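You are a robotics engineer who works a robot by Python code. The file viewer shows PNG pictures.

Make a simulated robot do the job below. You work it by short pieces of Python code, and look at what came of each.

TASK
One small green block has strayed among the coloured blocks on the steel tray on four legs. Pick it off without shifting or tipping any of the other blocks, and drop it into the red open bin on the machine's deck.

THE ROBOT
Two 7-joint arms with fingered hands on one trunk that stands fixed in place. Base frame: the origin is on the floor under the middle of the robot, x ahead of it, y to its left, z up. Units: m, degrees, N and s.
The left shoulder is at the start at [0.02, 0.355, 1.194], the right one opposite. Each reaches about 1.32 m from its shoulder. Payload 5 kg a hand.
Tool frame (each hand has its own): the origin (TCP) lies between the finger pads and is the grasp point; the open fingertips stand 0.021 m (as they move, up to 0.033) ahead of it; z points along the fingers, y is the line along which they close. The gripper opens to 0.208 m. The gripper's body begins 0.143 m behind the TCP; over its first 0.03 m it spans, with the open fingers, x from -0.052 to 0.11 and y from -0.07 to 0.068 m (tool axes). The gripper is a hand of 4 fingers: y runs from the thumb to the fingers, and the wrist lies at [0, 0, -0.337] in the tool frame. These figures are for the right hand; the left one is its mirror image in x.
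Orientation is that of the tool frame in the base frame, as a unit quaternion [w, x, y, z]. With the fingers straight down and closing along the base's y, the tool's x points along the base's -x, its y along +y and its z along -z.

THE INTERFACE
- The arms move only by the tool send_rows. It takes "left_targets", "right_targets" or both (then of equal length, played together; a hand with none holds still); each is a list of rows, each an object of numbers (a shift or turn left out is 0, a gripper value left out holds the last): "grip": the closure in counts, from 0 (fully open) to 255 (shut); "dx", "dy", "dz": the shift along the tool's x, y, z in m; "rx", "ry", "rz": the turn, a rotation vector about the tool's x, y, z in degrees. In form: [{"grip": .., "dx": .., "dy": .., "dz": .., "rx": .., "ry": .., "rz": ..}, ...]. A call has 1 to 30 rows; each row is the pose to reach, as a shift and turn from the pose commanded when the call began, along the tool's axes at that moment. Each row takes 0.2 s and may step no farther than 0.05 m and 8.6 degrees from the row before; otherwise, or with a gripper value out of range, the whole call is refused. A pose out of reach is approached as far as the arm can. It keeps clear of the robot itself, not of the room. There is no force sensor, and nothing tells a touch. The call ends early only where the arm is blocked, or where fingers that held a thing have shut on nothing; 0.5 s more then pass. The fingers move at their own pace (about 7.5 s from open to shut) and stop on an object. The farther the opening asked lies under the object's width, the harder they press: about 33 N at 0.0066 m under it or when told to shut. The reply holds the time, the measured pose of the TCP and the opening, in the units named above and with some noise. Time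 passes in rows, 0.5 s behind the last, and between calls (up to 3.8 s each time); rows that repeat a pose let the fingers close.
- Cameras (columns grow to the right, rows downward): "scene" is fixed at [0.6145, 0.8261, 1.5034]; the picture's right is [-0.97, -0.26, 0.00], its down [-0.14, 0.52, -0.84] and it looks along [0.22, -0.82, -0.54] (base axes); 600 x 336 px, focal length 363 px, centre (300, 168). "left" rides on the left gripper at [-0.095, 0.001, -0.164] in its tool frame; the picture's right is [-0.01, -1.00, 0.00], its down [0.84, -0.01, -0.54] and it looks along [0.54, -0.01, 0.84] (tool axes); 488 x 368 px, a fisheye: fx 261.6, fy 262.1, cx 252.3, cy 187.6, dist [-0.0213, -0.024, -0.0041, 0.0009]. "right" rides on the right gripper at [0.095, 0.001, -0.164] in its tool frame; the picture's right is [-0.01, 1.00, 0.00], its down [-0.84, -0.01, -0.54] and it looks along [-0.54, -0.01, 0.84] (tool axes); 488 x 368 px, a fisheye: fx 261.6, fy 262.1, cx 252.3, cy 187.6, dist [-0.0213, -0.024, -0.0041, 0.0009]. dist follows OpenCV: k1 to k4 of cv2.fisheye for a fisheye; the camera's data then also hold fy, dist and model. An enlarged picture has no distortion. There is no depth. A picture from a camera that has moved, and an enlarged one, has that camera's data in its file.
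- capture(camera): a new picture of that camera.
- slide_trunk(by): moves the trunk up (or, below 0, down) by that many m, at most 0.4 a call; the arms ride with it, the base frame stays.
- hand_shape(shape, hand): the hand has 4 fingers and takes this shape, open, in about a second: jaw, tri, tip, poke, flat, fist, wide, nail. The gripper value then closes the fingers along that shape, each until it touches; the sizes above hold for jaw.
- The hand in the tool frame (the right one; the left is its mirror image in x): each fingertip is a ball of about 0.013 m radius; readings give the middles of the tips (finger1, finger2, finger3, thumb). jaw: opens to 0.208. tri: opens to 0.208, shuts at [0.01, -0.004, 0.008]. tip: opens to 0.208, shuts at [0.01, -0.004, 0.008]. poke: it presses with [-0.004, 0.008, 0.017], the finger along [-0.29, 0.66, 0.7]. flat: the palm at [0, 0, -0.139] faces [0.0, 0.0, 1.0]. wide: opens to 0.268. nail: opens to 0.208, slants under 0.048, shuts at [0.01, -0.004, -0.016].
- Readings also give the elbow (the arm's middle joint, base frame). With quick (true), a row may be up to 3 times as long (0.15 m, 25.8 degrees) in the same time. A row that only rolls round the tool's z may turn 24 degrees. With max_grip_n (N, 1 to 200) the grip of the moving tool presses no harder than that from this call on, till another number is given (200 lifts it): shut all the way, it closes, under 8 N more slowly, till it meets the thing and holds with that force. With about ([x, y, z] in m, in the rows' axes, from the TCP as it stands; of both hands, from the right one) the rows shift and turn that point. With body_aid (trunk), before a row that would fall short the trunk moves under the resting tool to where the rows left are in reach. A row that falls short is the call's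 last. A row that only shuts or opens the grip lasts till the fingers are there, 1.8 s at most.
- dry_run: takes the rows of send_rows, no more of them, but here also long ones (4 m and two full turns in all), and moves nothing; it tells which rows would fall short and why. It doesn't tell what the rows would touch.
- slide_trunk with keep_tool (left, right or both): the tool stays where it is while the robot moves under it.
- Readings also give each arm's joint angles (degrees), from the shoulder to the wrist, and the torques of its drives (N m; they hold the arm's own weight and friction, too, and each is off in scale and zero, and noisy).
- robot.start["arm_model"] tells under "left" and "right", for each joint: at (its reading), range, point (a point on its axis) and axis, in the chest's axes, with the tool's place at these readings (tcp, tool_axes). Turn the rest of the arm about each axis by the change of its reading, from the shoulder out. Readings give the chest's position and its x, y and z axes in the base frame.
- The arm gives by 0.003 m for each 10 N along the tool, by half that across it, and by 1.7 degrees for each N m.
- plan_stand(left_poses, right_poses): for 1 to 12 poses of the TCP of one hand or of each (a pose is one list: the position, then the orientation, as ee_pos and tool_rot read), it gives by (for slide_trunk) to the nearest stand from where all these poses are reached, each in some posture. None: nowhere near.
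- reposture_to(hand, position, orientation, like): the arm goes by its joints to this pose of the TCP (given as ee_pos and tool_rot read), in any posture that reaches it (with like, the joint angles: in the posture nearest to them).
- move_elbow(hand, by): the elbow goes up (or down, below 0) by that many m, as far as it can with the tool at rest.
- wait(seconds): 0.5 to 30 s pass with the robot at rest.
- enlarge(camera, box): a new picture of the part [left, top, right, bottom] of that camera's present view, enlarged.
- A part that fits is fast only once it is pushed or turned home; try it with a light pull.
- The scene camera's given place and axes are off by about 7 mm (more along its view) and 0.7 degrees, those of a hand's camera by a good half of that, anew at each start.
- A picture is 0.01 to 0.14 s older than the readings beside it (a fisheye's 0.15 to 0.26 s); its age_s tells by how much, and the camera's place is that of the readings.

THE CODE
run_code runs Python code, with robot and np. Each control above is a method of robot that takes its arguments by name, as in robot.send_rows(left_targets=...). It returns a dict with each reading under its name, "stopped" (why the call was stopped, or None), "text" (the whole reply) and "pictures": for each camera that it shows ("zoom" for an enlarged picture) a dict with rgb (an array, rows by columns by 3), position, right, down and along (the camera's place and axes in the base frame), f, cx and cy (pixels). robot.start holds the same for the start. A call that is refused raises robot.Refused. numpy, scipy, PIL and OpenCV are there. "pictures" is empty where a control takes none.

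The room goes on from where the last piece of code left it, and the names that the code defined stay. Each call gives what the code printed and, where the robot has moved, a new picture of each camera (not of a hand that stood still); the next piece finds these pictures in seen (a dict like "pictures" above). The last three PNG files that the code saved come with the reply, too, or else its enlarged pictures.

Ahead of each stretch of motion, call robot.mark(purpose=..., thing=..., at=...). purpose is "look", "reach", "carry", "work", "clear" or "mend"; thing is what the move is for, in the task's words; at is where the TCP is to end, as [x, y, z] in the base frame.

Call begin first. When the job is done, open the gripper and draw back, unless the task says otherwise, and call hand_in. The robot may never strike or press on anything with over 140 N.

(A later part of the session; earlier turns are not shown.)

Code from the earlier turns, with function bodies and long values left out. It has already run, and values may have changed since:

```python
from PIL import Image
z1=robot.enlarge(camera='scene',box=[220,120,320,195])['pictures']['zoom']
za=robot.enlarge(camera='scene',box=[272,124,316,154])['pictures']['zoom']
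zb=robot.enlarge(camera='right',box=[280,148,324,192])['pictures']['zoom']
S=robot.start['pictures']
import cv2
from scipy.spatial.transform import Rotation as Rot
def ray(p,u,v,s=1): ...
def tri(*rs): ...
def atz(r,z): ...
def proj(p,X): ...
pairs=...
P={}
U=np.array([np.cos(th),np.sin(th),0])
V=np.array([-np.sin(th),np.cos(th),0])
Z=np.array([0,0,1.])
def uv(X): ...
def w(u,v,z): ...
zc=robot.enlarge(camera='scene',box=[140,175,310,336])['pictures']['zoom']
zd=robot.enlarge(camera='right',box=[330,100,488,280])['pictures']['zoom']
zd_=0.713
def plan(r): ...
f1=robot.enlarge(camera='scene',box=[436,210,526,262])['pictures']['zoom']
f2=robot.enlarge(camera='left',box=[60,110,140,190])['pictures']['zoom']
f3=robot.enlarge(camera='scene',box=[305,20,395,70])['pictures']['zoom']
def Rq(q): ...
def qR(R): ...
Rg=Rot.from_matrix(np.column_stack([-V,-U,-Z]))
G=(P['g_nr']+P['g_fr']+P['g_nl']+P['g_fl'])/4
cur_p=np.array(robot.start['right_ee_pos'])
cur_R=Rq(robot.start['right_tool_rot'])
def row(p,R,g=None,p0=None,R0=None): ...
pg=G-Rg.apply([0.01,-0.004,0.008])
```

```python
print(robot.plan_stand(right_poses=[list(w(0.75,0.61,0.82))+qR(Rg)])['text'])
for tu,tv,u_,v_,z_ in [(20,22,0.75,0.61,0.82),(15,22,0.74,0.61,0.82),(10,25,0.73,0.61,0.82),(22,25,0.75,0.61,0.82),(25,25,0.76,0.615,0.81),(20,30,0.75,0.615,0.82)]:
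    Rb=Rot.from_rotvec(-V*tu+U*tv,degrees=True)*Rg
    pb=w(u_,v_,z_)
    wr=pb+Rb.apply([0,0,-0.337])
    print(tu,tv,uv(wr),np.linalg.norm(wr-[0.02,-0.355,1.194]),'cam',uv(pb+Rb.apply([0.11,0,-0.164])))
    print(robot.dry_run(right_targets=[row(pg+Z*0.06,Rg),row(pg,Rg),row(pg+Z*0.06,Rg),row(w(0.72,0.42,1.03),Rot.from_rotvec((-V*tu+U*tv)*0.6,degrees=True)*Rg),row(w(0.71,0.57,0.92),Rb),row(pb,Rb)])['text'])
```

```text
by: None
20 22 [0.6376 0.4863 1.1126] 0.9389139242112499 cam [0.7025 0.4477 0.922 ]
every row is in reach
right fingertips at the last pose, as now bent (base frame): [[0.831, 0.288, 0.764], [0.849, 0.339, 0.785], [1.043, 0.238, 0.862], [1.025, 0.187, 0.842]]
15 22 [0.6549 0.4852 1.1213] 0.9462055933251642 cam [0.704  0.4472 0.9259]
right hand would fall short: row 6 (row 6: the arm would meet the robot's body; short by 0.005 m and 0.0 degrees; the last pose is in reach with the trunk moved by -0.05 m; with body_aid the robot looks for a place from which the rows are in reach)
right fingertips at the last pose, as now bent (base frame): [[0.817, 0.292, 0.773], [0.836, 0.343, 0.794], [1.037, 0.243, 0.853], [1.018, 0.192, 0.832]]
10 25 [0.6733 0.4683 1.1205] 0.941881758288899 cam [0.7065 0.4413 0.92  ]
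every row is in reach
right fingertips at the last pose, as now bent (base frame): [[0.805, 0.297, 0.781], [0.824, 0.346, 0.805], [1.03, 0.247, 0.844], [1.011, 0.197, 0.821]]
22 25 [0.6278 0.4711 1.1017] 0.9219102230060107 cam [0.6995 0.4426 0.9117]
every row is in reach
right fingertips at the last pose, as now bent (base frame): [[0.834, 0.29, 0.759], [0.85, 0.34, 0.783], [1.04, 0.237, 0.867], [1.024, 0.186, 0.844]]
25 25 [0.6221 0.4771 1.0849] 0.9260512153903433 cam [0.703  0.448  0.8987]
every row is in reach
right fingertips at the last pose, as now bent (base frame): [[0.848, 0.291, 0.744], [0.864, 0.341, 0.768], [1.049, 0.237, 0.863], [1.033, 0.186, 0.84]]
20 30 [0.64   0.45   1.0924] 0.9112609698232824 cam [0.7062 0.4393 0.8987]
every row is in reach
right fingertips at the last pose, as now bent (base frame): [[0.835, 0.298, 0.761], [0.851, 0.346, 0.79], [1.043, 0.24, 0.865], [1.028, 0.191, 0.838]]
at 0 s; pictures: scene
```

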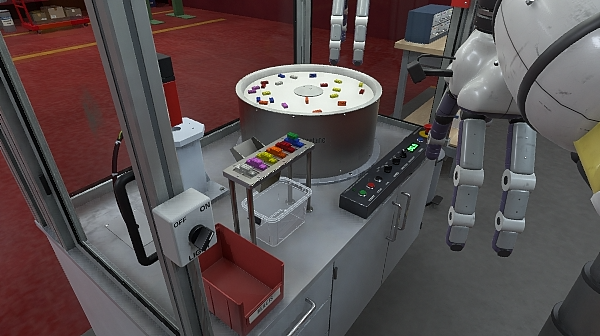

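```python
robot.mark(purpose='reach',thing='small green block',at=[float(x) for x in pg])
r=robot.hand_shape(shape='tip',hand='right');print(r['text'])
```

```text
clock: 0.9
left_ee_pos: [0.4884, 0.2945, 1.1605]
left_tool_rot: [0.0, -0.041, 0.999, -0.001]
left_grip_width: 0.2077
left_shape: jaw
left_fingertips: [[-0.0293, 0.117, 0.0078], [0.0287, 0.1167, 0.0072], [0.0288, -0.1163, 0.0075], [-0.0292, -0.1172, 0.0081]]
left_joint angles: [102.8, 47.2, -65.7, 119.2, -64.1, 113.9, -5.7]
left_joint torques: [43.11, -2.48, 20.54, -8.05, 0.3, -0.27, -0.04]
left_elbow: [0.3767, 0.7036, 1.293]
right_ee_pos: [0.7481, -0.2162, 1.2425]
right_tool_rot: [0.0, -0.042, 0.999, 0.0]
right_grip_width: 0.2077
right_shape: tip
right_fingertips: [[0.0292, 0.1159, 0.009], [-0.0286, 0.1155, 0.0089], [-0.0287, -0.1159, 0.0091], [0.0292, -0.1171, 0.0081]]
right_joint angles: [119.6, 24.9, -92.9, 72.2, -66.8, 107.0, 135.5]
right_joint torques: [52.19, -9.77, 30.69, -2.77, -0.28, 0.68, -0.08]
right_elbow: [0.4374, -0.5369, 1.4305]
trunk travel left (down, up): [-0.572, 0.049]
chest position: [0.0001, -0.0012, 1.194]
chest axes: [[1.0, 0.0, -0.0009], [0.0, 1.0, 0.0], [0.0009, 0.0, 1.0]]
at 1 s; pictures: scene
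```

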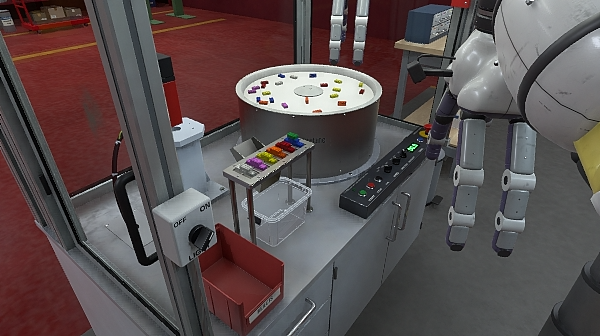

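```python
from scipy.spatial.transform import Slerp
def ss(t): return t*t*(3-2*t)
def show(r):
    for k in ('stopped','clock','right_ee_pos','right_tool_rot','right_grip_width','right_fingertips','right_joint angles','right_joint torques','right_elbow','chest position'): print(k,r[k])
    R=Rq(r['right_tool_rot']);p=np.array(r['right_ee_pos'])
    print('tcp uv',uv(p));print('tips uv',np.array([uv(p+R.apply(t)) for t in r['right_fingertips']]))
def go(p,R,n,g=None,**kw):
    global cur_p,cur_R
    sl=Slerp([0,1],Rot.concatenate([cur_R,R]))
    rows=[row(cur_p+(p-cur_p)*ss((i+1)/n),sl(ss((i+1)/n)),g) for i in range(n)]
    r=robot.send_rows(right_targets=rows,**kw)
    cur_p,cur_R=np.array(p),R
    return r
r=go(pg+Z*0.05,Rg,26,g=195);show(r)
```

```text
stopped None
clock 6.4
right_ee_pos [0.8862, -0.103, 1.0578]
right_tool_rot [-0.002, -0.547, 0.837, 0.001]
right_grip_width 0.0501
right_fingertips [[0.0287, 0.0367, 0.0078], [-0.029, 0.0367, 0.0077], [-0.0292, -0.0374, 0.0079], [0.0289, -0.0373, 0.0085]]
right_joint angles [105.5, 7.1, -95.9, 48.1, -75.9, 97.5, 64.8]
right_joint torques [63.92, -6.34, 25.11, 1.6, -0.36, 0.58, -0.29]
right_elbow [0.5126, -0.3795, 1.3267]
chest position [0.0003, -0.0011, 1.1941]
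tcp uv [0.854  0.2582 1.0578]
tips uv [[0.8172 0.2296 1.0502]
 [0.8174 0.2873 1.0502]
 [0.8915 0.2872 1.0497]
 [0.8912 0.2291 1.0492]]
at 6 s; pictures: scene, right
```

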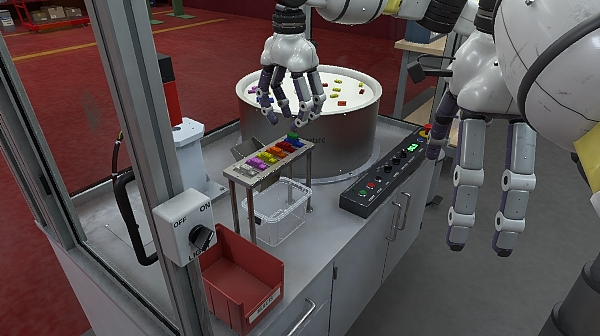

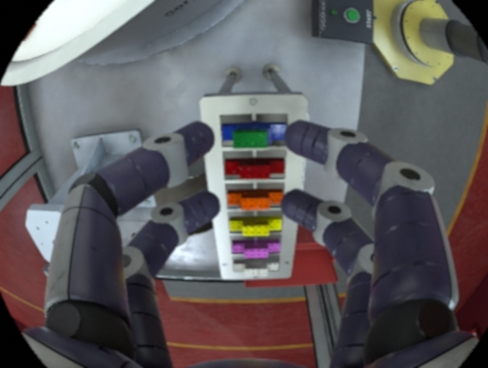

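```python
r1=r
h1=robot.enlarge(camera='right',box=[212,100,292,180])['pictures']['zoom']
h2=robot.enlarge(camera='right',box=[170,90,330,250])['pictures']['zoom']
s1=robot.enlarge(camera='scene',box=[245,96,345,152])['pictures']['zoom']
Image.fromarray(h1['rgb']).resize((976,976),Image.LANCZOS).save('a.png')
Image.fromarray(h2['rgb']).resize((976,976),Image.LANCZOS).save('b.png')
Image.fromarray(s1['rgb']).resize((1800,1008),Image.LANCZOS).save('c.png')
for z in (h1,h2,s1): print(z['rgb'].shape,{a:b for a,b in z.items() if a!='rgb'})
```

```text
(488, 488, 3) {'position': array([ 0.8457, -0.1889,  1.2231]), 'right': array([-0.91  ,  0.4146,  0.0026]), 'down': array([0.3513, 0.7677, 0.536 ]), 'along': array([ 0.2203,  0.4886, -0.8442]), 'f': 1514.6, 'cx': 245.8, 'cy': 531.9, 'age_s': 0.24}
(488, 488, 3) {'position': array([ 0.8457, -0.1889,  1.2231]), 'right': array([-0.91  ,  0.4146,  0.0026]), 'down': array([0.3513, 0.7677, 0.536 ]), 'along': array([ 0.2203,  0.4886, -0.8442]), 'f': 729.6, 'cx': 251.2, 'cy': 300.6, 'age_s': 0.24}
(336, 600, 3) {'position': array([0.6145, 0.8261, 1.5034]), 'right': array([-0.9668, -0.2557,  0.    ]), 'down': array([-0.1373,  0.5191, -0.8436]), 'along': array([ 0.2157, -0.8156, -0.537 ]), 'f': 2177.5, 'cx': 330.0, 'cy': 432.0, 'age_s': 0.077}
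at 6 s; pictures: a.png, b.png, c.png
```

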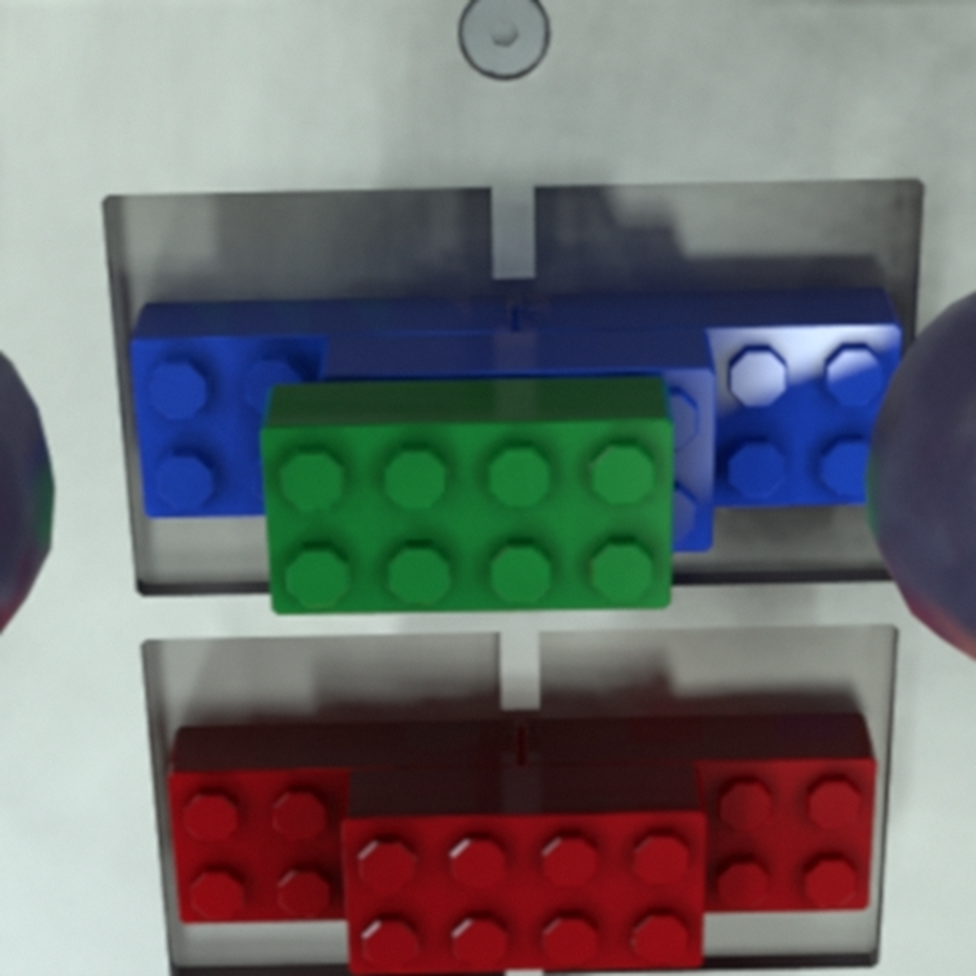

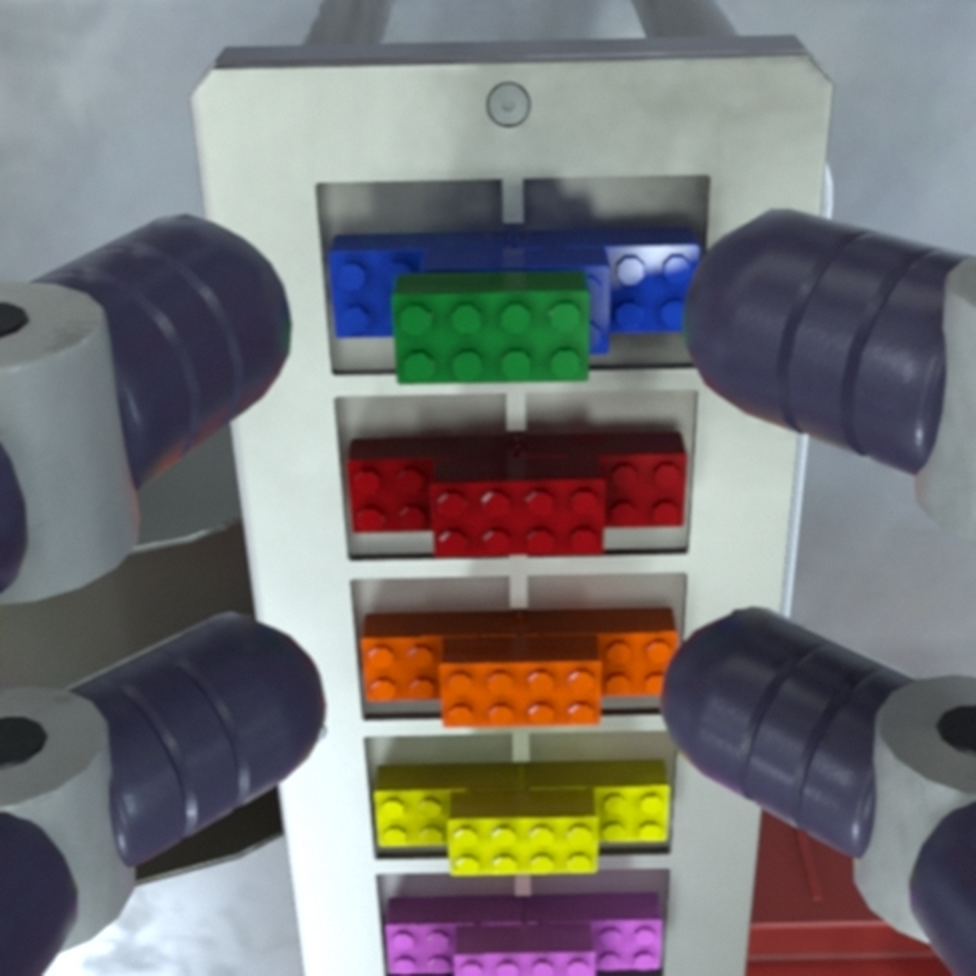

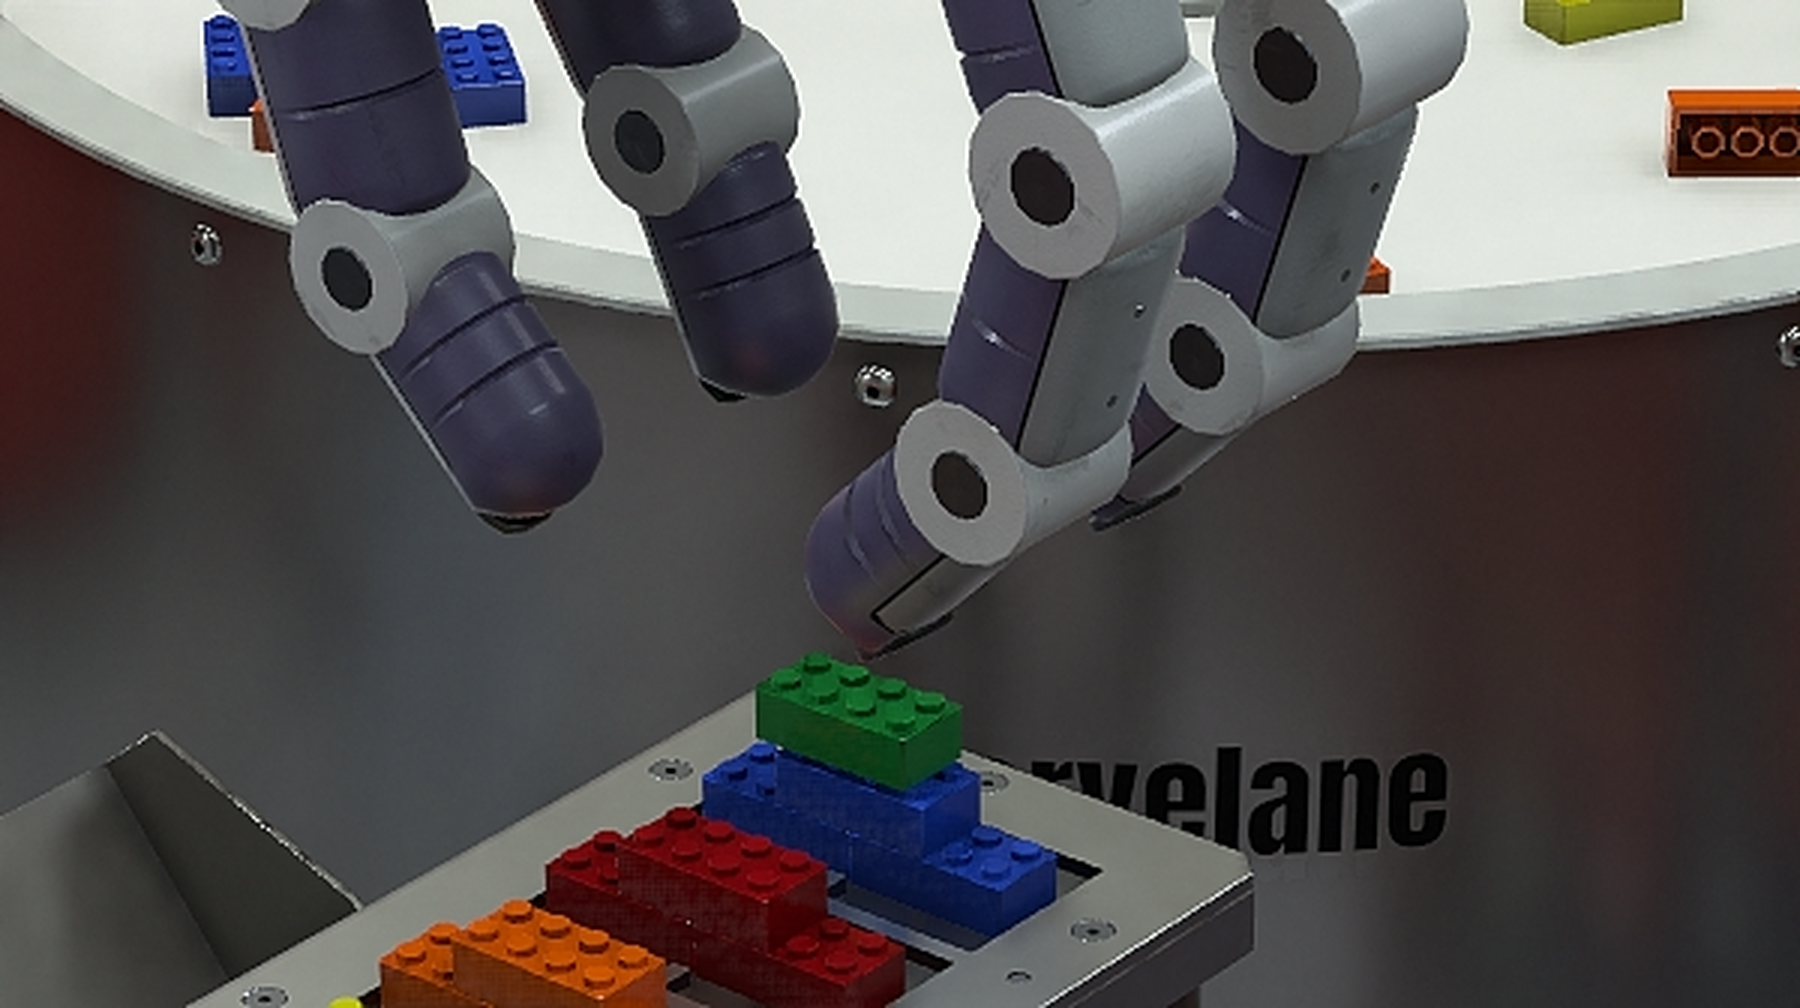

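```python
from scipy.optimize import least_squares
def adj(p,x):
    # x: shift (camera axes) and rotvec (camera axes)
    M=np.column_stack([p['right'],p['down'],p['along']])
    M2=M@Rot.from_rotvec(x[3:6]).as_matrix()
    q=dict(p);q['position']=p['position']+M@x[:3];q['right'],q['down'],q['along']=M2.T
    return q
def tips(r):
    R=Rq(r['right_tool_rot']);p=np.array(r['right_ee_pos'])
    return np.array([p+R.apply(t) for t in r['right_fingertips']])
T1=tips(r1)
sil_h={3:[(290,320),(275,270),(240,235),(283,355)],0:[(686,315),(700,268),(740,228),(700,360)],2:[(326,705),(315,665),(285,632),(318,735)],1:[(662,695),(672,660),(700,628),(675,735)]}
sil_s={2:[(604,440),(595,478),(570,503),(530,515),(598,405)],3:[(838,325),(828,360),(800,388),(765,396)],1:[(805,565),(812,600),(835,632),(815,520)]}
obs={k:[('s',za,a,2),('h0',zb,b,2)] for k,(a,b) in pairs.items()}
obs['g_fl']=obs['g_fl'][1:]
for k,a in {'g_fl':(262,428),'g_fr':(673,419),'g_nr':(670,607),'g_nl':(272,614),'s3':(504,33),'b1_fr':(900,324),'b2_nr':(712,550),'r2_fr':(704,813),'r2_nr':(702,969)}.items(): obs[k].append(('h',h1,a,2))
keys=list(obs)
def cams(x,t,p):
    if t=='s':return adj(p,x[0:6])
    if t=='h':return adj(p,x[6:12])
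    return adj(adj(p,x[6:12]),x[12:18])
def res(x):
    o=[]
    o+=list(x[0:3]/[0.005,0.005,0.009])+list(x[3:6]/np.radians(0.6))+list(x[6:9]/0.003)+list(x[9:12]/np.radians(0.35))+list(x[12:15]/0.0007)+list(x[15:18]/np.radians(0.15))
    rb=x[18];o.append((rb-0.013)/0.0006)
    X={k:x[19+3*i:22+3*i] for i,k in enumerate(keys)}
    for k in keys:
        for t,p,a,s in obs[k]:
            q=cams(x,t,p);o+=list((proj(q,X[k])*s-np.array(a))/2.5)
    for t,p,sil,s in (('h',h2,sil_h,2),('s',s1,sil_s,3)):
        q=cams(x,t,p)
        for i,L in sil.items():
            for a in L:
                oo,d=ray(q,a[0]/s,a[1]/s);o.append((np.linalg.norm(np.cross(T1[i]-oo,d))-rb)/0.0005)
    return np.array(o)
x0=np.r_[np.zeros(18),0.013,np.concatenate([P[k] for k in keys])]
sol=least_squares(res,x0,x_scale=0.001);x=sol.x
print(sol.cost,len(sol.fun),x[:3],np.degrees(x[3:6]),x[6:9],np.degrees(x[9:12]),x[12:15],np.degrees(x[15:18]),x[18])
C=np.linalg.inv(sol.jac.T@sol.jac)
X={k:x[19+3*i:22+3*i] for i,k in enumerate(keys)}
for i,k in enumerate(keys):print(k,uv(X[k]),np.sqrt(np.diag(C))[19+3*i:22+3*i])
G2=(X['g_nr']+X['g_fr']+X['g_nl']+X['g_fl'])/4;print(uv(G2))
d=X['g_nl']+X['g_fl']-X['g_nr']-X['g_fr'];print(np.degrees(np.arctan2(d[1],d[0])))
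print(np.round(sol.fun[-29:],1))
```

```text
20.8139401475255 116 [ 0.006  -0.005   0.0144] [-0.2925 -0.2651  0.1506] [-0.0029 -0.0022  0.0002] [0.0679 0.7357 0.1512] [0.0007 0.0002 0.0001] [-0.1127  0.2228 -0.0854] 0.01236808990410135
g_nr [0.8379 0.2589 1.0011] [0.0003 0.0003 0.0005]
g_fr [0.838  0.2435 1.0009] [0.0003 0.0003 0.0005]
g_nl [0.8692 0.2589 1.0009] [0.0003 0.0003 0.0005]
g_fl [0.8693 0.244  1.0002] [0.0004 0.0005 0.0012]
s1 [0.8044 0.2511 0.9737] [0.0004 0.0005 0.0006]
s2 [0.8951 0.2512 0.9735] [0.0004 0.0005 0.0006]
s3 [0.85   0.2213 0.9734] [0.0003 0.0004 0.0006]
s4 [0.8045 0.271  0.9738] [0.0004 0.0005 0.0006]
b1_nr [0.8177 0.259  0.9797] [0.0004 0.0005 0.0006]
b1_fr [0.8179 0.2437 0.9797] [0.0003 0.0004 0.0006]
b2_nr [0.8338 0.2589 0.9898] [0.0003 0.0004 0.0005]
r2_nr [0.8337 0.2988 0.9901] [0.0003 0.0004 0.0005]
r2_fr [0.8338 0.2833 0.9899] [0.0003 0.0004 0.0005]
[0.8536 0.2513 1.0008]
-23.01892480213354
[-0.2  0.4  0.6 -1.  -0.2  0.1  0.6 -1.9  0.5 -0.1 -0.1 -0.   0.1 -0.5
 -0.7 -0.7 -0.3  0.1 -0.3 -0.5  0.2  0.2  0.  -0.  -0.6  0.3  0.8  1.6
  0.8]
at 6 s; pictures: none, as the robot has not moved
```

```python
def tcp_for(u,v,z,R): return w(u,v,z)-R.apply([-0.029,-0.0003,0.008])
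pg2=tcp_for(0.8528,0.2513,0.9992,Rg)
robot.mark(purpose='reach',thing='small green block',at=[float(a) for a in pg2])
r2=go(pg2+Z*0.009,Rg,10,g=204);show(r2)
h3=robot.enlarge(camera='right',box=[205,165,295,255])['pictures']['zoom']
s2=robot.enlarge(camera='scene',box=[262,116,322,150])['pictures']['zoom']
Image.fromarray(h3['rgb']).resize((976,976),Image.LANCZOS).save('a.png')
Image.fromarray(s2['rgb']).resize((1200,672),Image.LANCZOS).save('b.png')
```

```text
stopped None
clock 8.5
right_ee_pos [0.8719, -0.1346, 1.0165]
right_tool_rot [0.0, -0.547, 0.837, 0.0]
right_grip_width 0.042
right_fingertips [[0.0282, 0.033, 0.0075], [-0.0295, 0.0324, 0.0086], [-0.0285, -0.0332, 0.0081], [0.0286, -0.0341, 0.0082]]
right_joint angles [103.8, 13.2, -96.5, 57.7, -77.0, 94.4, 68.0]
right_joint torques [59.19, -7.22, 26.67, 0.42, -0.27, 0.62, 0.0]
right_elbow [0.5129, -0.436, 1.309]
chest position [0.0002, -0.0013, 1.1941]
tcp uv [0.8535 0.2235 1.0165]
tips uv [[0.8203 0.1954 1.009 ]
 [0.8212 0.2531 1.0079]
 [0.8868 0.2519 1.0084]
 [0.8874 0.1948 1.0083]]
at 9 s; pictures: scene, right, a.png, b.png
```

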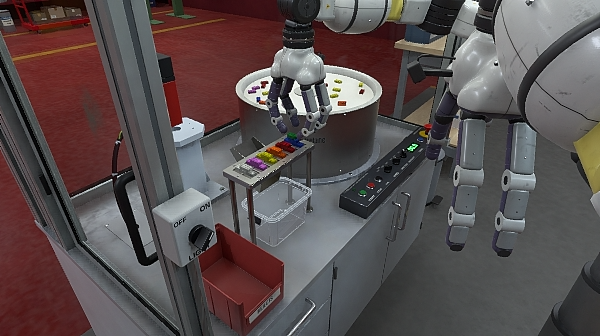

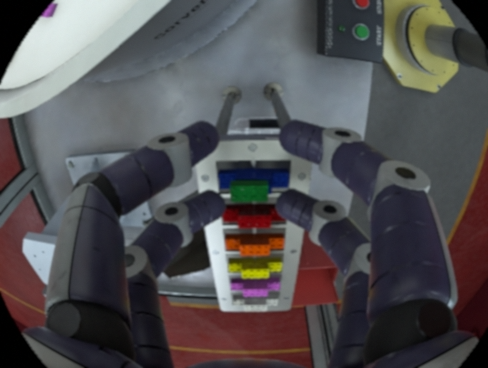

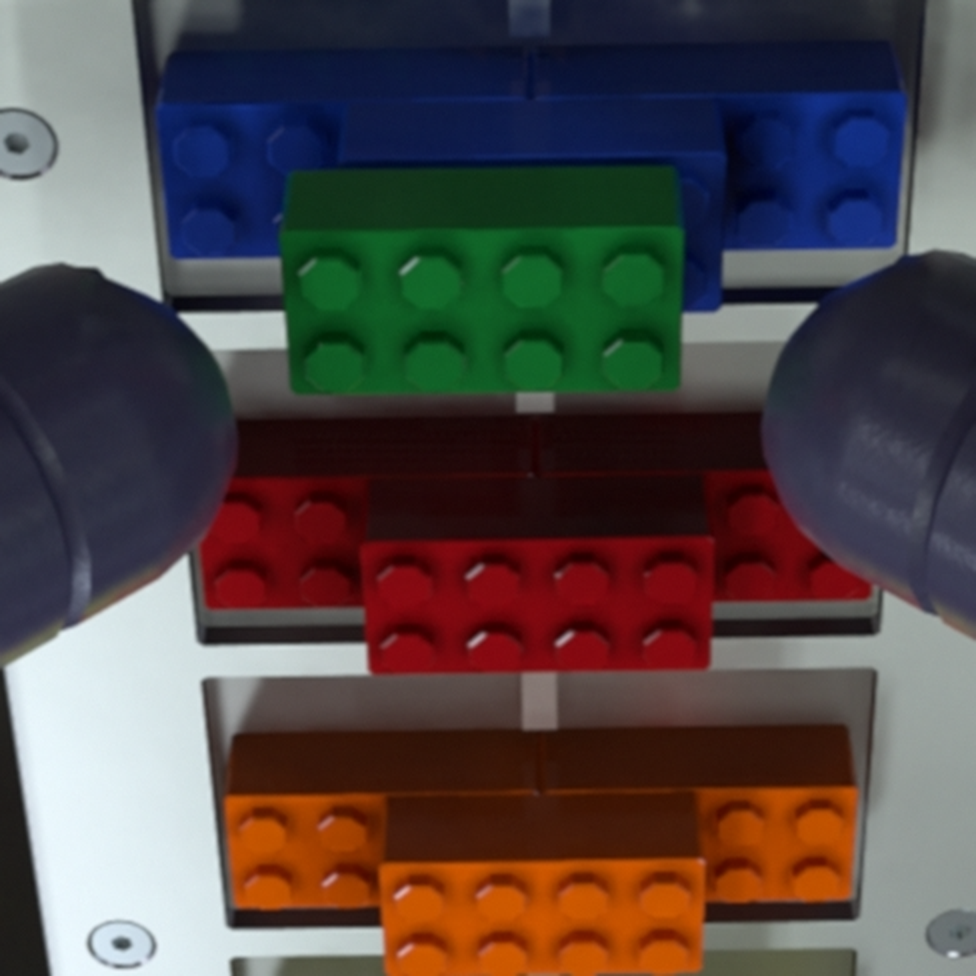

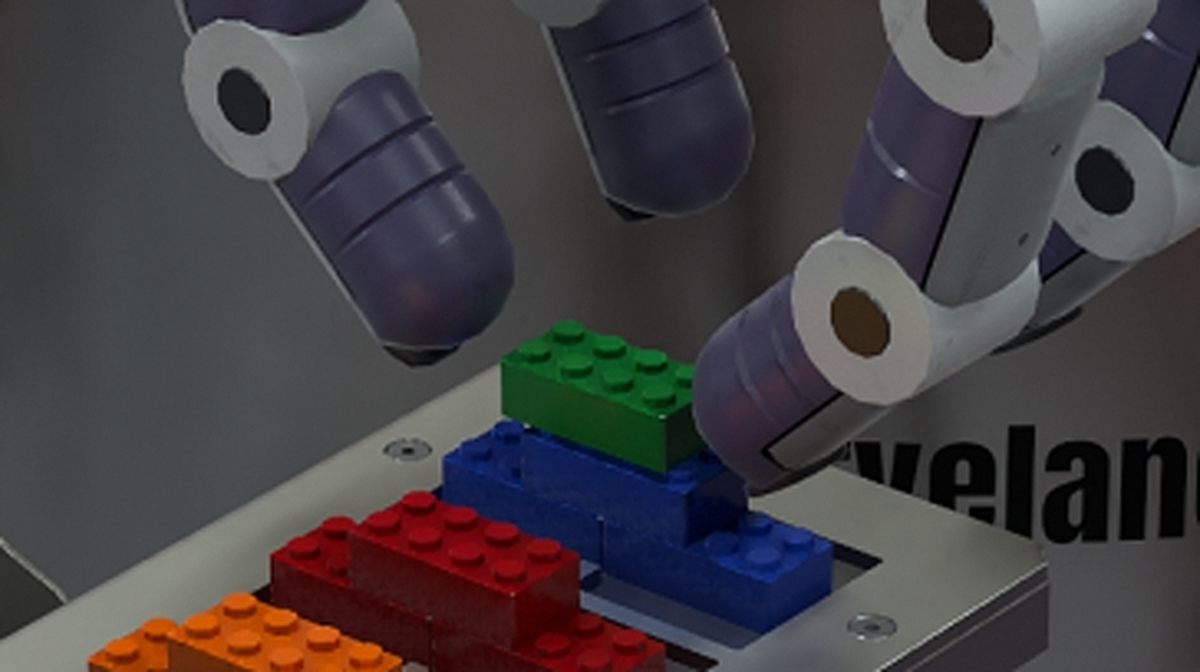

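```python
qh=cams(x,'h',h3);qs=cams(x,'s',s2)
for n,a,b in [('g_nr',(667,418),(681,389)),('g_nl',(501,360),(292,394)),('b2_nr',(687,491),(721,309)),('r2_nr',(516,594),(710,667)),('r2_fr',(581,553),(714,537)),('b1_fr',(832,544),(906,92)),('b1_nr',(771,585),(896,247)),('s2',(407,449),(16,143))]:
    Y,e=tri(ray(qs,a[0]/2,a[1]/2),ray(qh,b[0]/2,b[1]/2));print(n,uv(Y),uv(X[n]),np.round(e,4))
T2=tips(r2)
for i,Lh,Ls in [(2,[(238,440),(226,375),(195,328),(150,298),(225,500),(195,545)],[(515,265),(505,305),(480,333),(440,347),(508,235)]),(1,[(762,425),(772,375),(800,325),(850,286),(775,485),(810,535)],[(693,395),(700,432),(722,465),(702,355)])]:
    rs=[ray(qh,a/2,b/2) for a,b in Lh]+[ray(qs,a/2,b/2) for a,b in Ls]
    s_=least_squares(lambda c:[(np.linalg.norm(np.cross(c[:3]-o,d))-c[3])*1000 for o,d in rs],np.r_[T2[i],0.0125])
    print(i,uv(s_.x[:3]),s_.x[3],uv(T2[i]),np.round(s_.fun,2))
# nail tip of finger3
print(uv(tri(ray(qs,425/2,365/2),ray(qh,75/2,266/2))[0]))
o,d=ray(qs,425/2,365/2);print(uv(o+d*((0.2522-o@V)/(d@V))))
o,d=ray(qs,752/2,494/2);print(uv(o+d*((0.2572-o@V)/(d@V))))
```

```text
g_nr [0.8388 0.2569 0.9997] [0.8379 0.2589 1.0011] [0.0002 0.0002]
g_nl [0.8707 0.2572 0.9993] [0.8692 0.2589 1.0009] [0. 0.]
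b2_nr [0.835  0.2568 0.9886] [0.8338 0.2589 0.9898] [0.0001 0.0001]
r2_nr [0.8349 0.2966 0.9887] [0.8337 0.2988 0.9901] [0. 0.]
r2_fr [0.835  0.2813 0.9887] [0.8338 0.2833 0.9899] [0.0002 0.0002]
b1_fr [0.819  0.2418 0.9784] [0.8179 0.2437 0.9797] [0.0002 0.0002]
b1_nr [0.8187 0.2573 0.9784] [0.8177 0.259  0.9797] [0. 0.]
s2 [0.8966 0.2493 0.972 ] [0.8951 0.2512 0.9735] [0.0006 0.0006]
2 [0.8863 0.254  1.0089] 0.012162560104245329 [0.8868 0.2519 1.0084] [-0.07 -0.03  0.   -0.14 -0.02  0.    0.11  0.05  0.05  0.03  0.01]
1 [0.8209 0.2545 1.0081] 0.012021036734977016 [0.8212 0.2531 1.0079] [ 0.3   0.04 -0.05 -0.14  0.36  0.37 -0.6  -0.36  0.37 -0.28]
[0.8898 0.2514 0.9894]
[0.8904 0.2522 0.9901]
[0.8223 0.2572 0.9925]
at 9 s; pictures: none, as the robot has not moved
```

```python
h4=robot.enlarge(camera='right',box=[190,110,320,240])['pictures']['zoom']
s3=robot.enlarge(camera='scene',box=[262,116,322,150])['pictures']['zoom']
for z in (h3,h4,seen['right'],s2): print({a:b for a,b in z.items() if a!='rgb'})
def camtool(p,r):
    R=Rq(r['right_tool_rot']);return R.inv().apply(p['position']-r['right_ee_pos']),R.inv().apply(p['along']),R.inv().apply(p['right'])
print(camtool(h3,r2));print(camtool(h2,r1));print(camtool(zb,robot.start))
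def overlay(p,q,T,fn,s=2,rb=0.0125):
    im=np.array(Image.fromarray(p['rgb']).resize((p['rgb'].shape[1]*s,p['rgb'].shape[0]*s),Image.LANCZOS))
    im=(255*(im/255.)**0.7).astype(np.uint8)
    for c in T:
        d=c-q['position'];d/=np.linalg.norm(d);a=np.cross(d,Z);a/=np.linalg.norm(a);b=np.cross(d,a)
        for t in np.linspace(0,2*np.pi,48):
            cv2.circle(im,tuple(int(round(v)) for v in proj(q,c+rb*(a*np.cos(t)+b*np.sin(t)))*s),1,(255,255,0),-1)
    for k in X: cv2.circle(im,tuple(int(round(v)) for v in proj(q,X[k])*s),3,(0,255,255),-1)
    Image.fromarray(im).save(fn)
overlay(h4,cams(x,'h',h4),T2,'a.png');overlay(s3,cams(x,'s',s3),T2,'b.png');overlay(h2,cams(x,'h',h2),T1,'c.png')
```

```text
{'position': array([ 0.8311, -0.2201,  1.1825]), 'right': array([-0.91  ,  0.4145, -0.0009]), 'down': array([0.3489, 0.7673, 0.538 ]), 'along': array([ 0.2237,  0.4894, -0.8429]), 'f': 1370.7, 'cx': 256.6, 'cy': 121.1, 'age_s': 0.226}
{'position': array([ 0.8311, -0.2201,  1.1825]), 'right': array([-0.91  ,  0.4145, -0.0009]), 'down': array([0.3489, 0.7673, 0.538 ]), 'along': array([ 0.2237,  0.4894, -0.8429]), 'f': 928.3, 'cx': 233.2, 'cy': 293.1, 'age_s': 0.226}
{'position': array([ 0.8311, -0.2201,  1.1825]), 'right': array([-0.91  ,  0.4145, -0.0009]), 'down': array([0.3489, 0.7673, 0.538 ]), 'along': array([ 0.2237,  0.4894, -0.8429]), 'f': 261.6, 'cx': 252.3, 'cy': 187.6, 'fy': 262.1, 'dist': array([-0.0213, -0.024 , -0.0041,  0.0009]), 'model': 'fisheye', 'age_s': 0.226}
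{'position': array([0.6145, 0.8261, 1.5034]), 'right': array([-0.9668, -0.2557,  0.    ]), 'down': array([-0.1373,  0.5191, -0.8436]), 'along': array([ 0.2157, -0.8156, -0.537 ]), 'f': 3586.4, 'cx': 379.1, 'cy': 513.9, 'age_s': 0.096}
(array([ 0.0947,  0.003 , -0.166 ]), array([-0.538 , -0.0084,  0.8429]), array([-0.0143,  0.9999,  0.0009]))
(array([ 0.0953,  0.0032, -0.1651]), array([-0.5378, -0.0089,  0.843 ]), array([-0.0144,  0.9999,  0.0012]))
(array([ 0.0958,  0.0014, -0.1649]), array([-0.5389, -0.0098,  0.8424]), array([-0.0191,  0.9997, -0.0007]))
at 9 s; pictures: a.png, b.png, c.png
```

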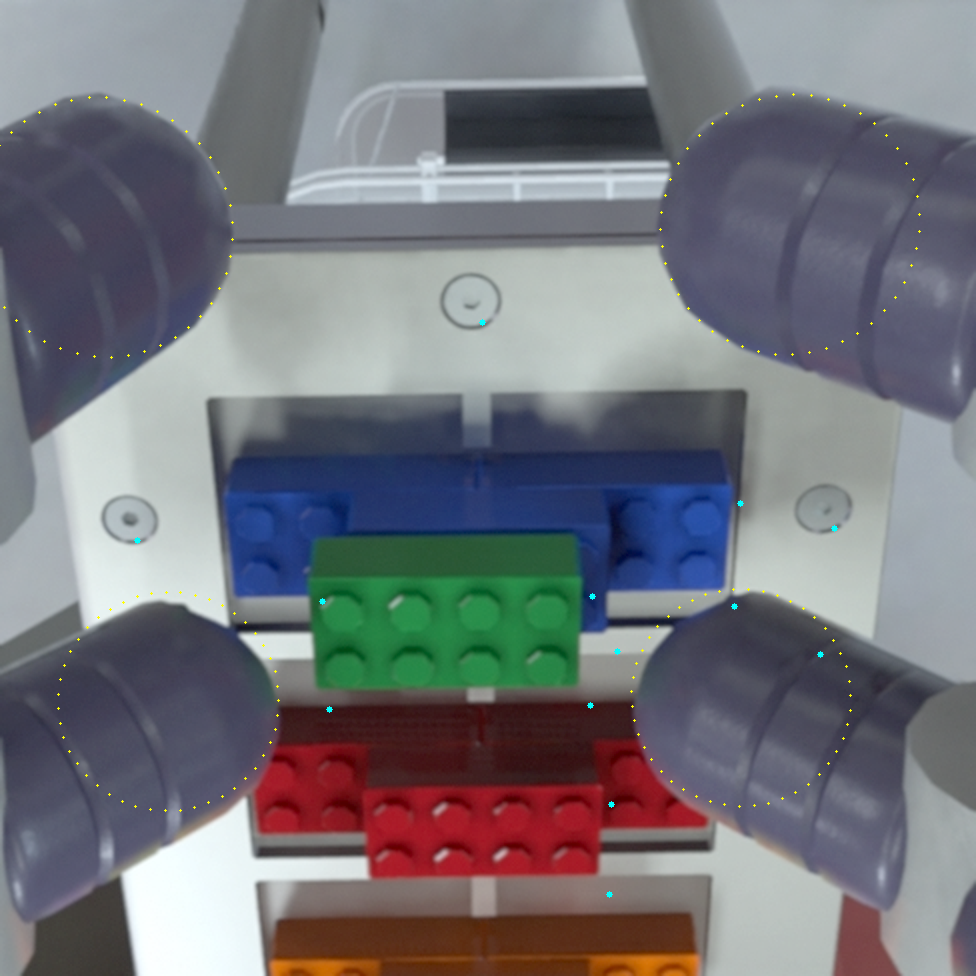

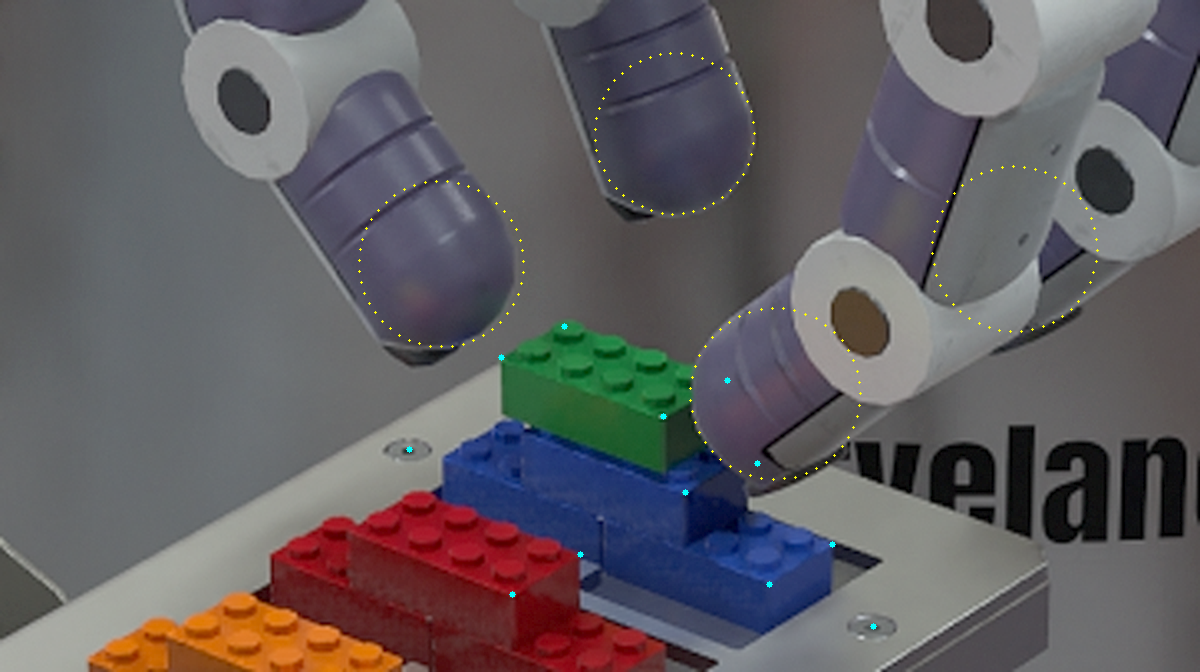

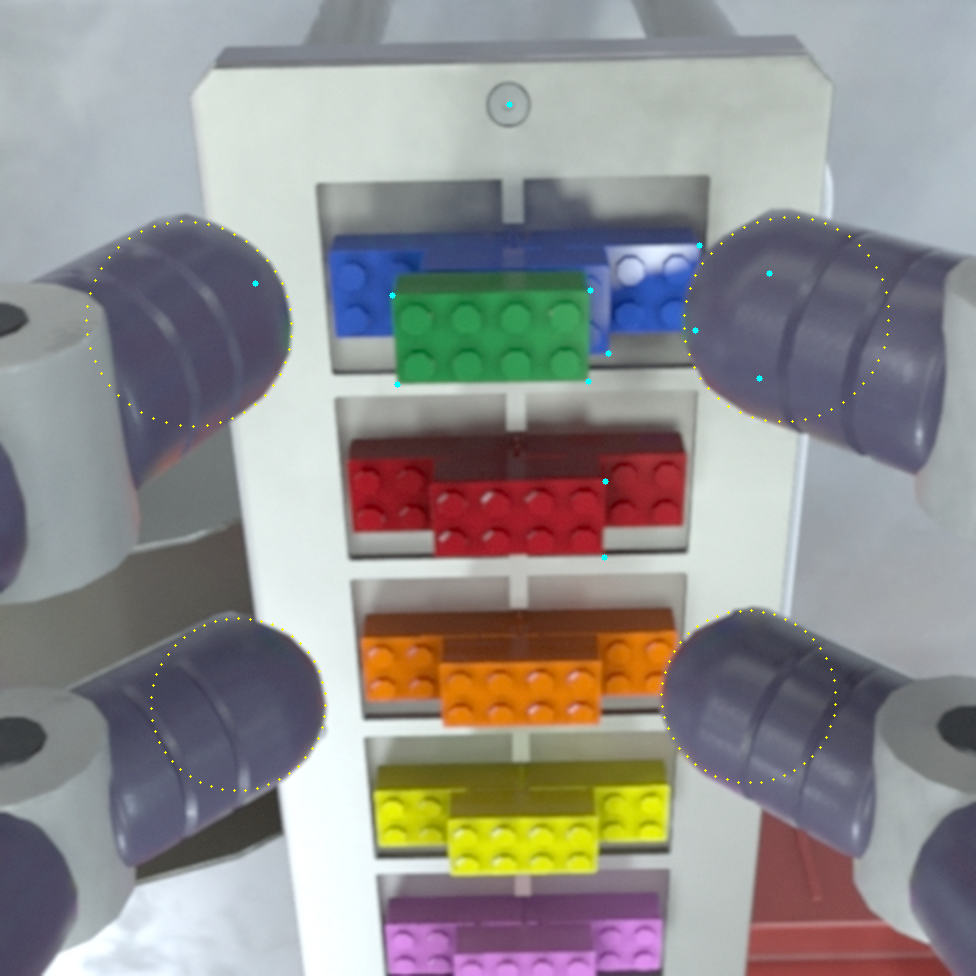

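```python
r3=robot.wait(seconds=0.5);show(r3)
c=robot.capture(camera='right')
h4=robot.enlarge(camera='right',box=[190,110,320,240])['pictures']['zoom']
s3=robot.enlarge(camera='scene',box=[262,116,322,150])['pictures']['zoom']
print({a:b for a,b in h4.items() if a!='rgb'},camtool(h4,r3))
T3=tips(r3)
overlay(h4,cams(x,'h',h4),T3,'a.png');overlay(s3,cams(x,'s',s3),T3,'b.png')
```

```text
stopped None
clock 9.0
right_ee_pos [0.8719, -0.1345, 1.0169]
right_tool_rot [0.0, -0.547, 0.837, 0.0]
right_grip_width 0.042
right_fingertips [[0.0282, 0.033, 0.0075], [-0.0295, 0.0324, 0.0086], [-0.0285, -0.0332, 0.0081], [0.0286, -0.0341, 0.0082]]
right_joint angles [103.8, 13.1, -96.5, 57.6, -76.9, 94.4, 68.0]
right_joint torques [63.22, -9.2, 27.96, 0.76, -0.45, 0.59, 0.05]
right_elbow [0.5126, -0.434, 1.3099]
chest position [0.0001, -0.0012, 1.1941]
tcp uv [0.8534 0.2236 1.0169]
tips uv [[0.8203 0.1955 1.0094]
 [0.8211 0.2532 1.0083]
 [0.8867 0.252  1.0088]
 [0.8874 0.1949 1.0087]]
{'position': array([ 0.8312, -0.22  ,  1.1829]), 'right': array([-0.91  ,  0.4146,  0.0001]), 'down': array([0.3495, 0.7671, 0.5379]), 'along': array([ 0.223 ,  0.4896, -0.843 ]), 'f': 928.3, 'cx': 233.2, 'cy': 293.1, 'age_s': 0.236} (array([ 0.0946,  0.003 , -0.166 ]), array([-0.5379, -0.0077,  0.843 ]), array([-0.0144,  0.9999, -0.0001]))
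at 9 s; pictures: scene, a.png, b.png
```

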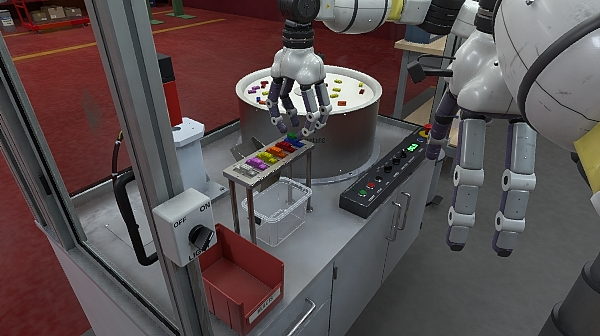

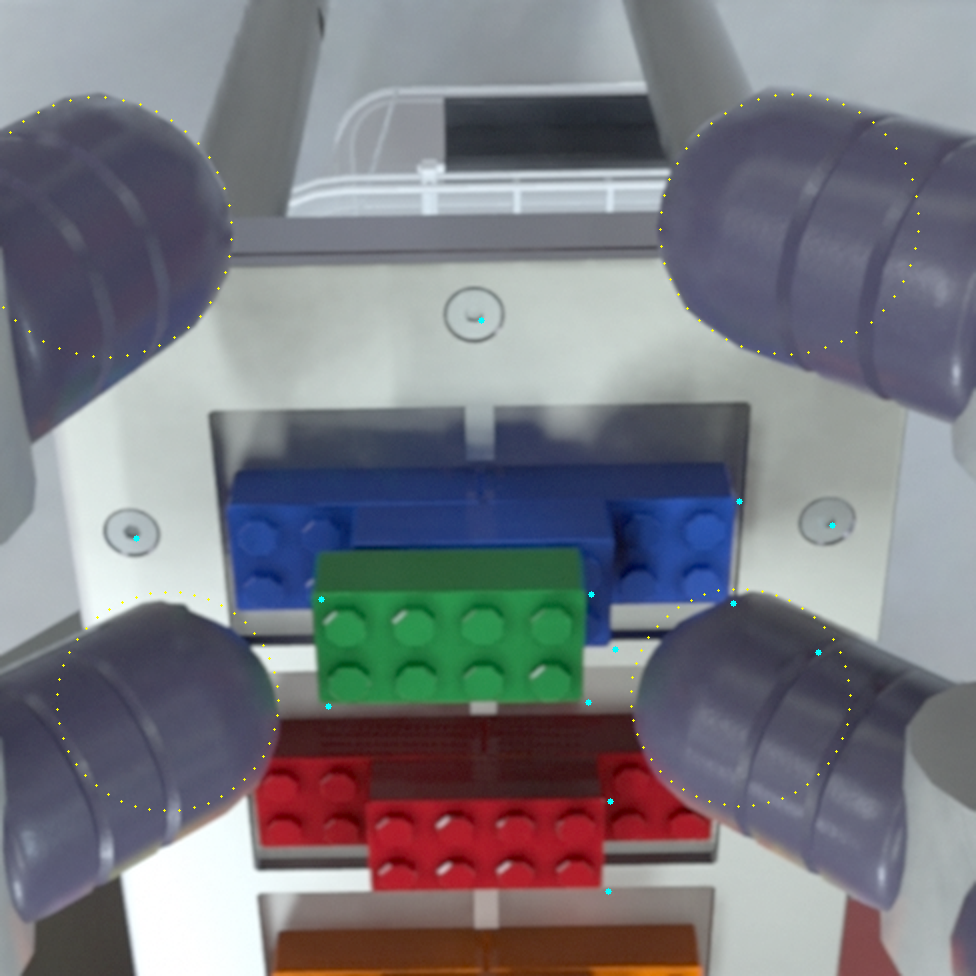

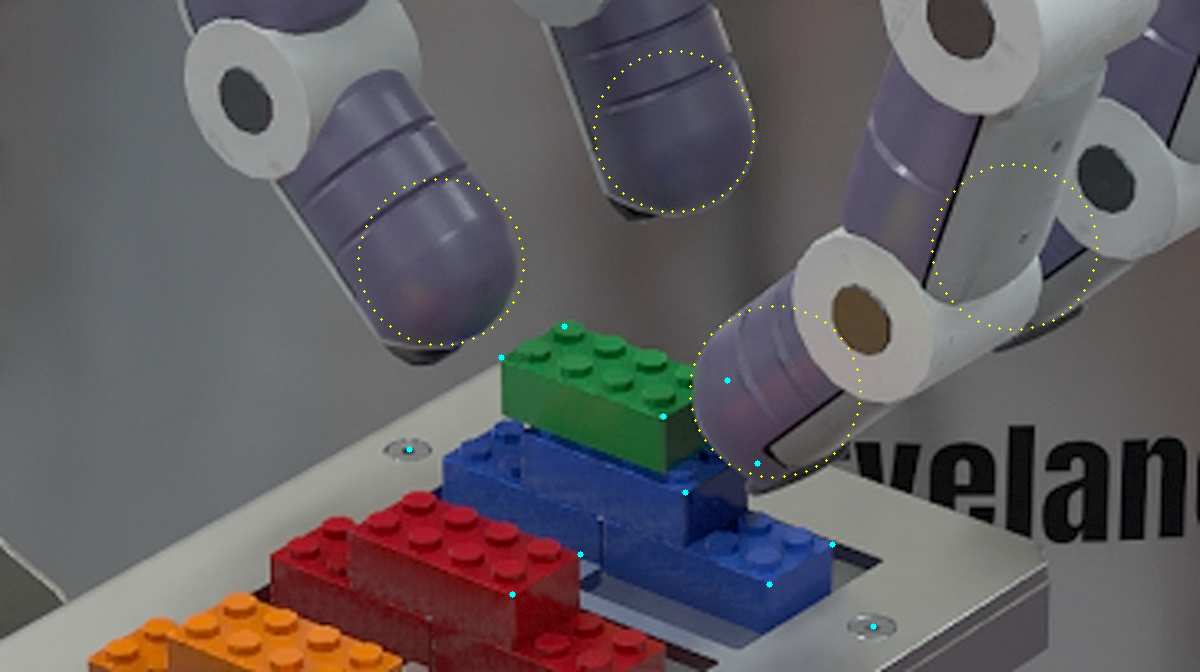

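```python
pg3=cur_p+w(-0.0003,-0.0020,-0.0094)
robot.mark(purpose='reach',thing='small green block',at=[float(a) for a in pg3])
r4=go(pg3,Rg,5);show(r4)
def look(r):
    global h5,s5
    h5=robot.enlarge(camera='right',box=[210,165,290,245])['pictures']['zoom']
    s5=robot.enlarge(camera='scene',box=[262,120,322,154])['pictures']['zoom']
    T=tips(r)
    overlay(h5,cams(x,'h',h5),T,'a.png');overlay(s5,cams(x,'s',s5),T,'b.png')
look(r4)
```

```text
stopped None
clock 10.3
right_ee_pos [0.8704, -0.1372, 1.0089]
right_tool_rot [0.0, -0.547, 0.837, 0.0]
right_grip_width 0.042
right_fingertips [[0.0282, 0.033, 0.0075], [-0.0295, 0.0324, 0.0086], [-0.0285, -0.0332, 0.0081], [0.0286, -0.0341, 0.0082]]
right_joint angles [103.3, 13.8, -96.7, 58.9, -77.2, 93.7, 68.5]
right_joint torques [63.22, -7.69, 28.38, -1.18, -0.3, 0.58, 0.18]
right_elbow [0.511, -0.4419, 1.3033]
chest position [0.0002, -0.0012, 1.1941]
tcp uv [0.8531 0.2205 1.0089]
tips uv [[0.82   0.1924 1.0014]
 [0.8208 0.2501 1.0003]
 [0.8864 0.2489 1.0008]
 [0.8871 0.1918 1.0007]]
at 10 s; pictures: scene, right, a.png, b.png
```

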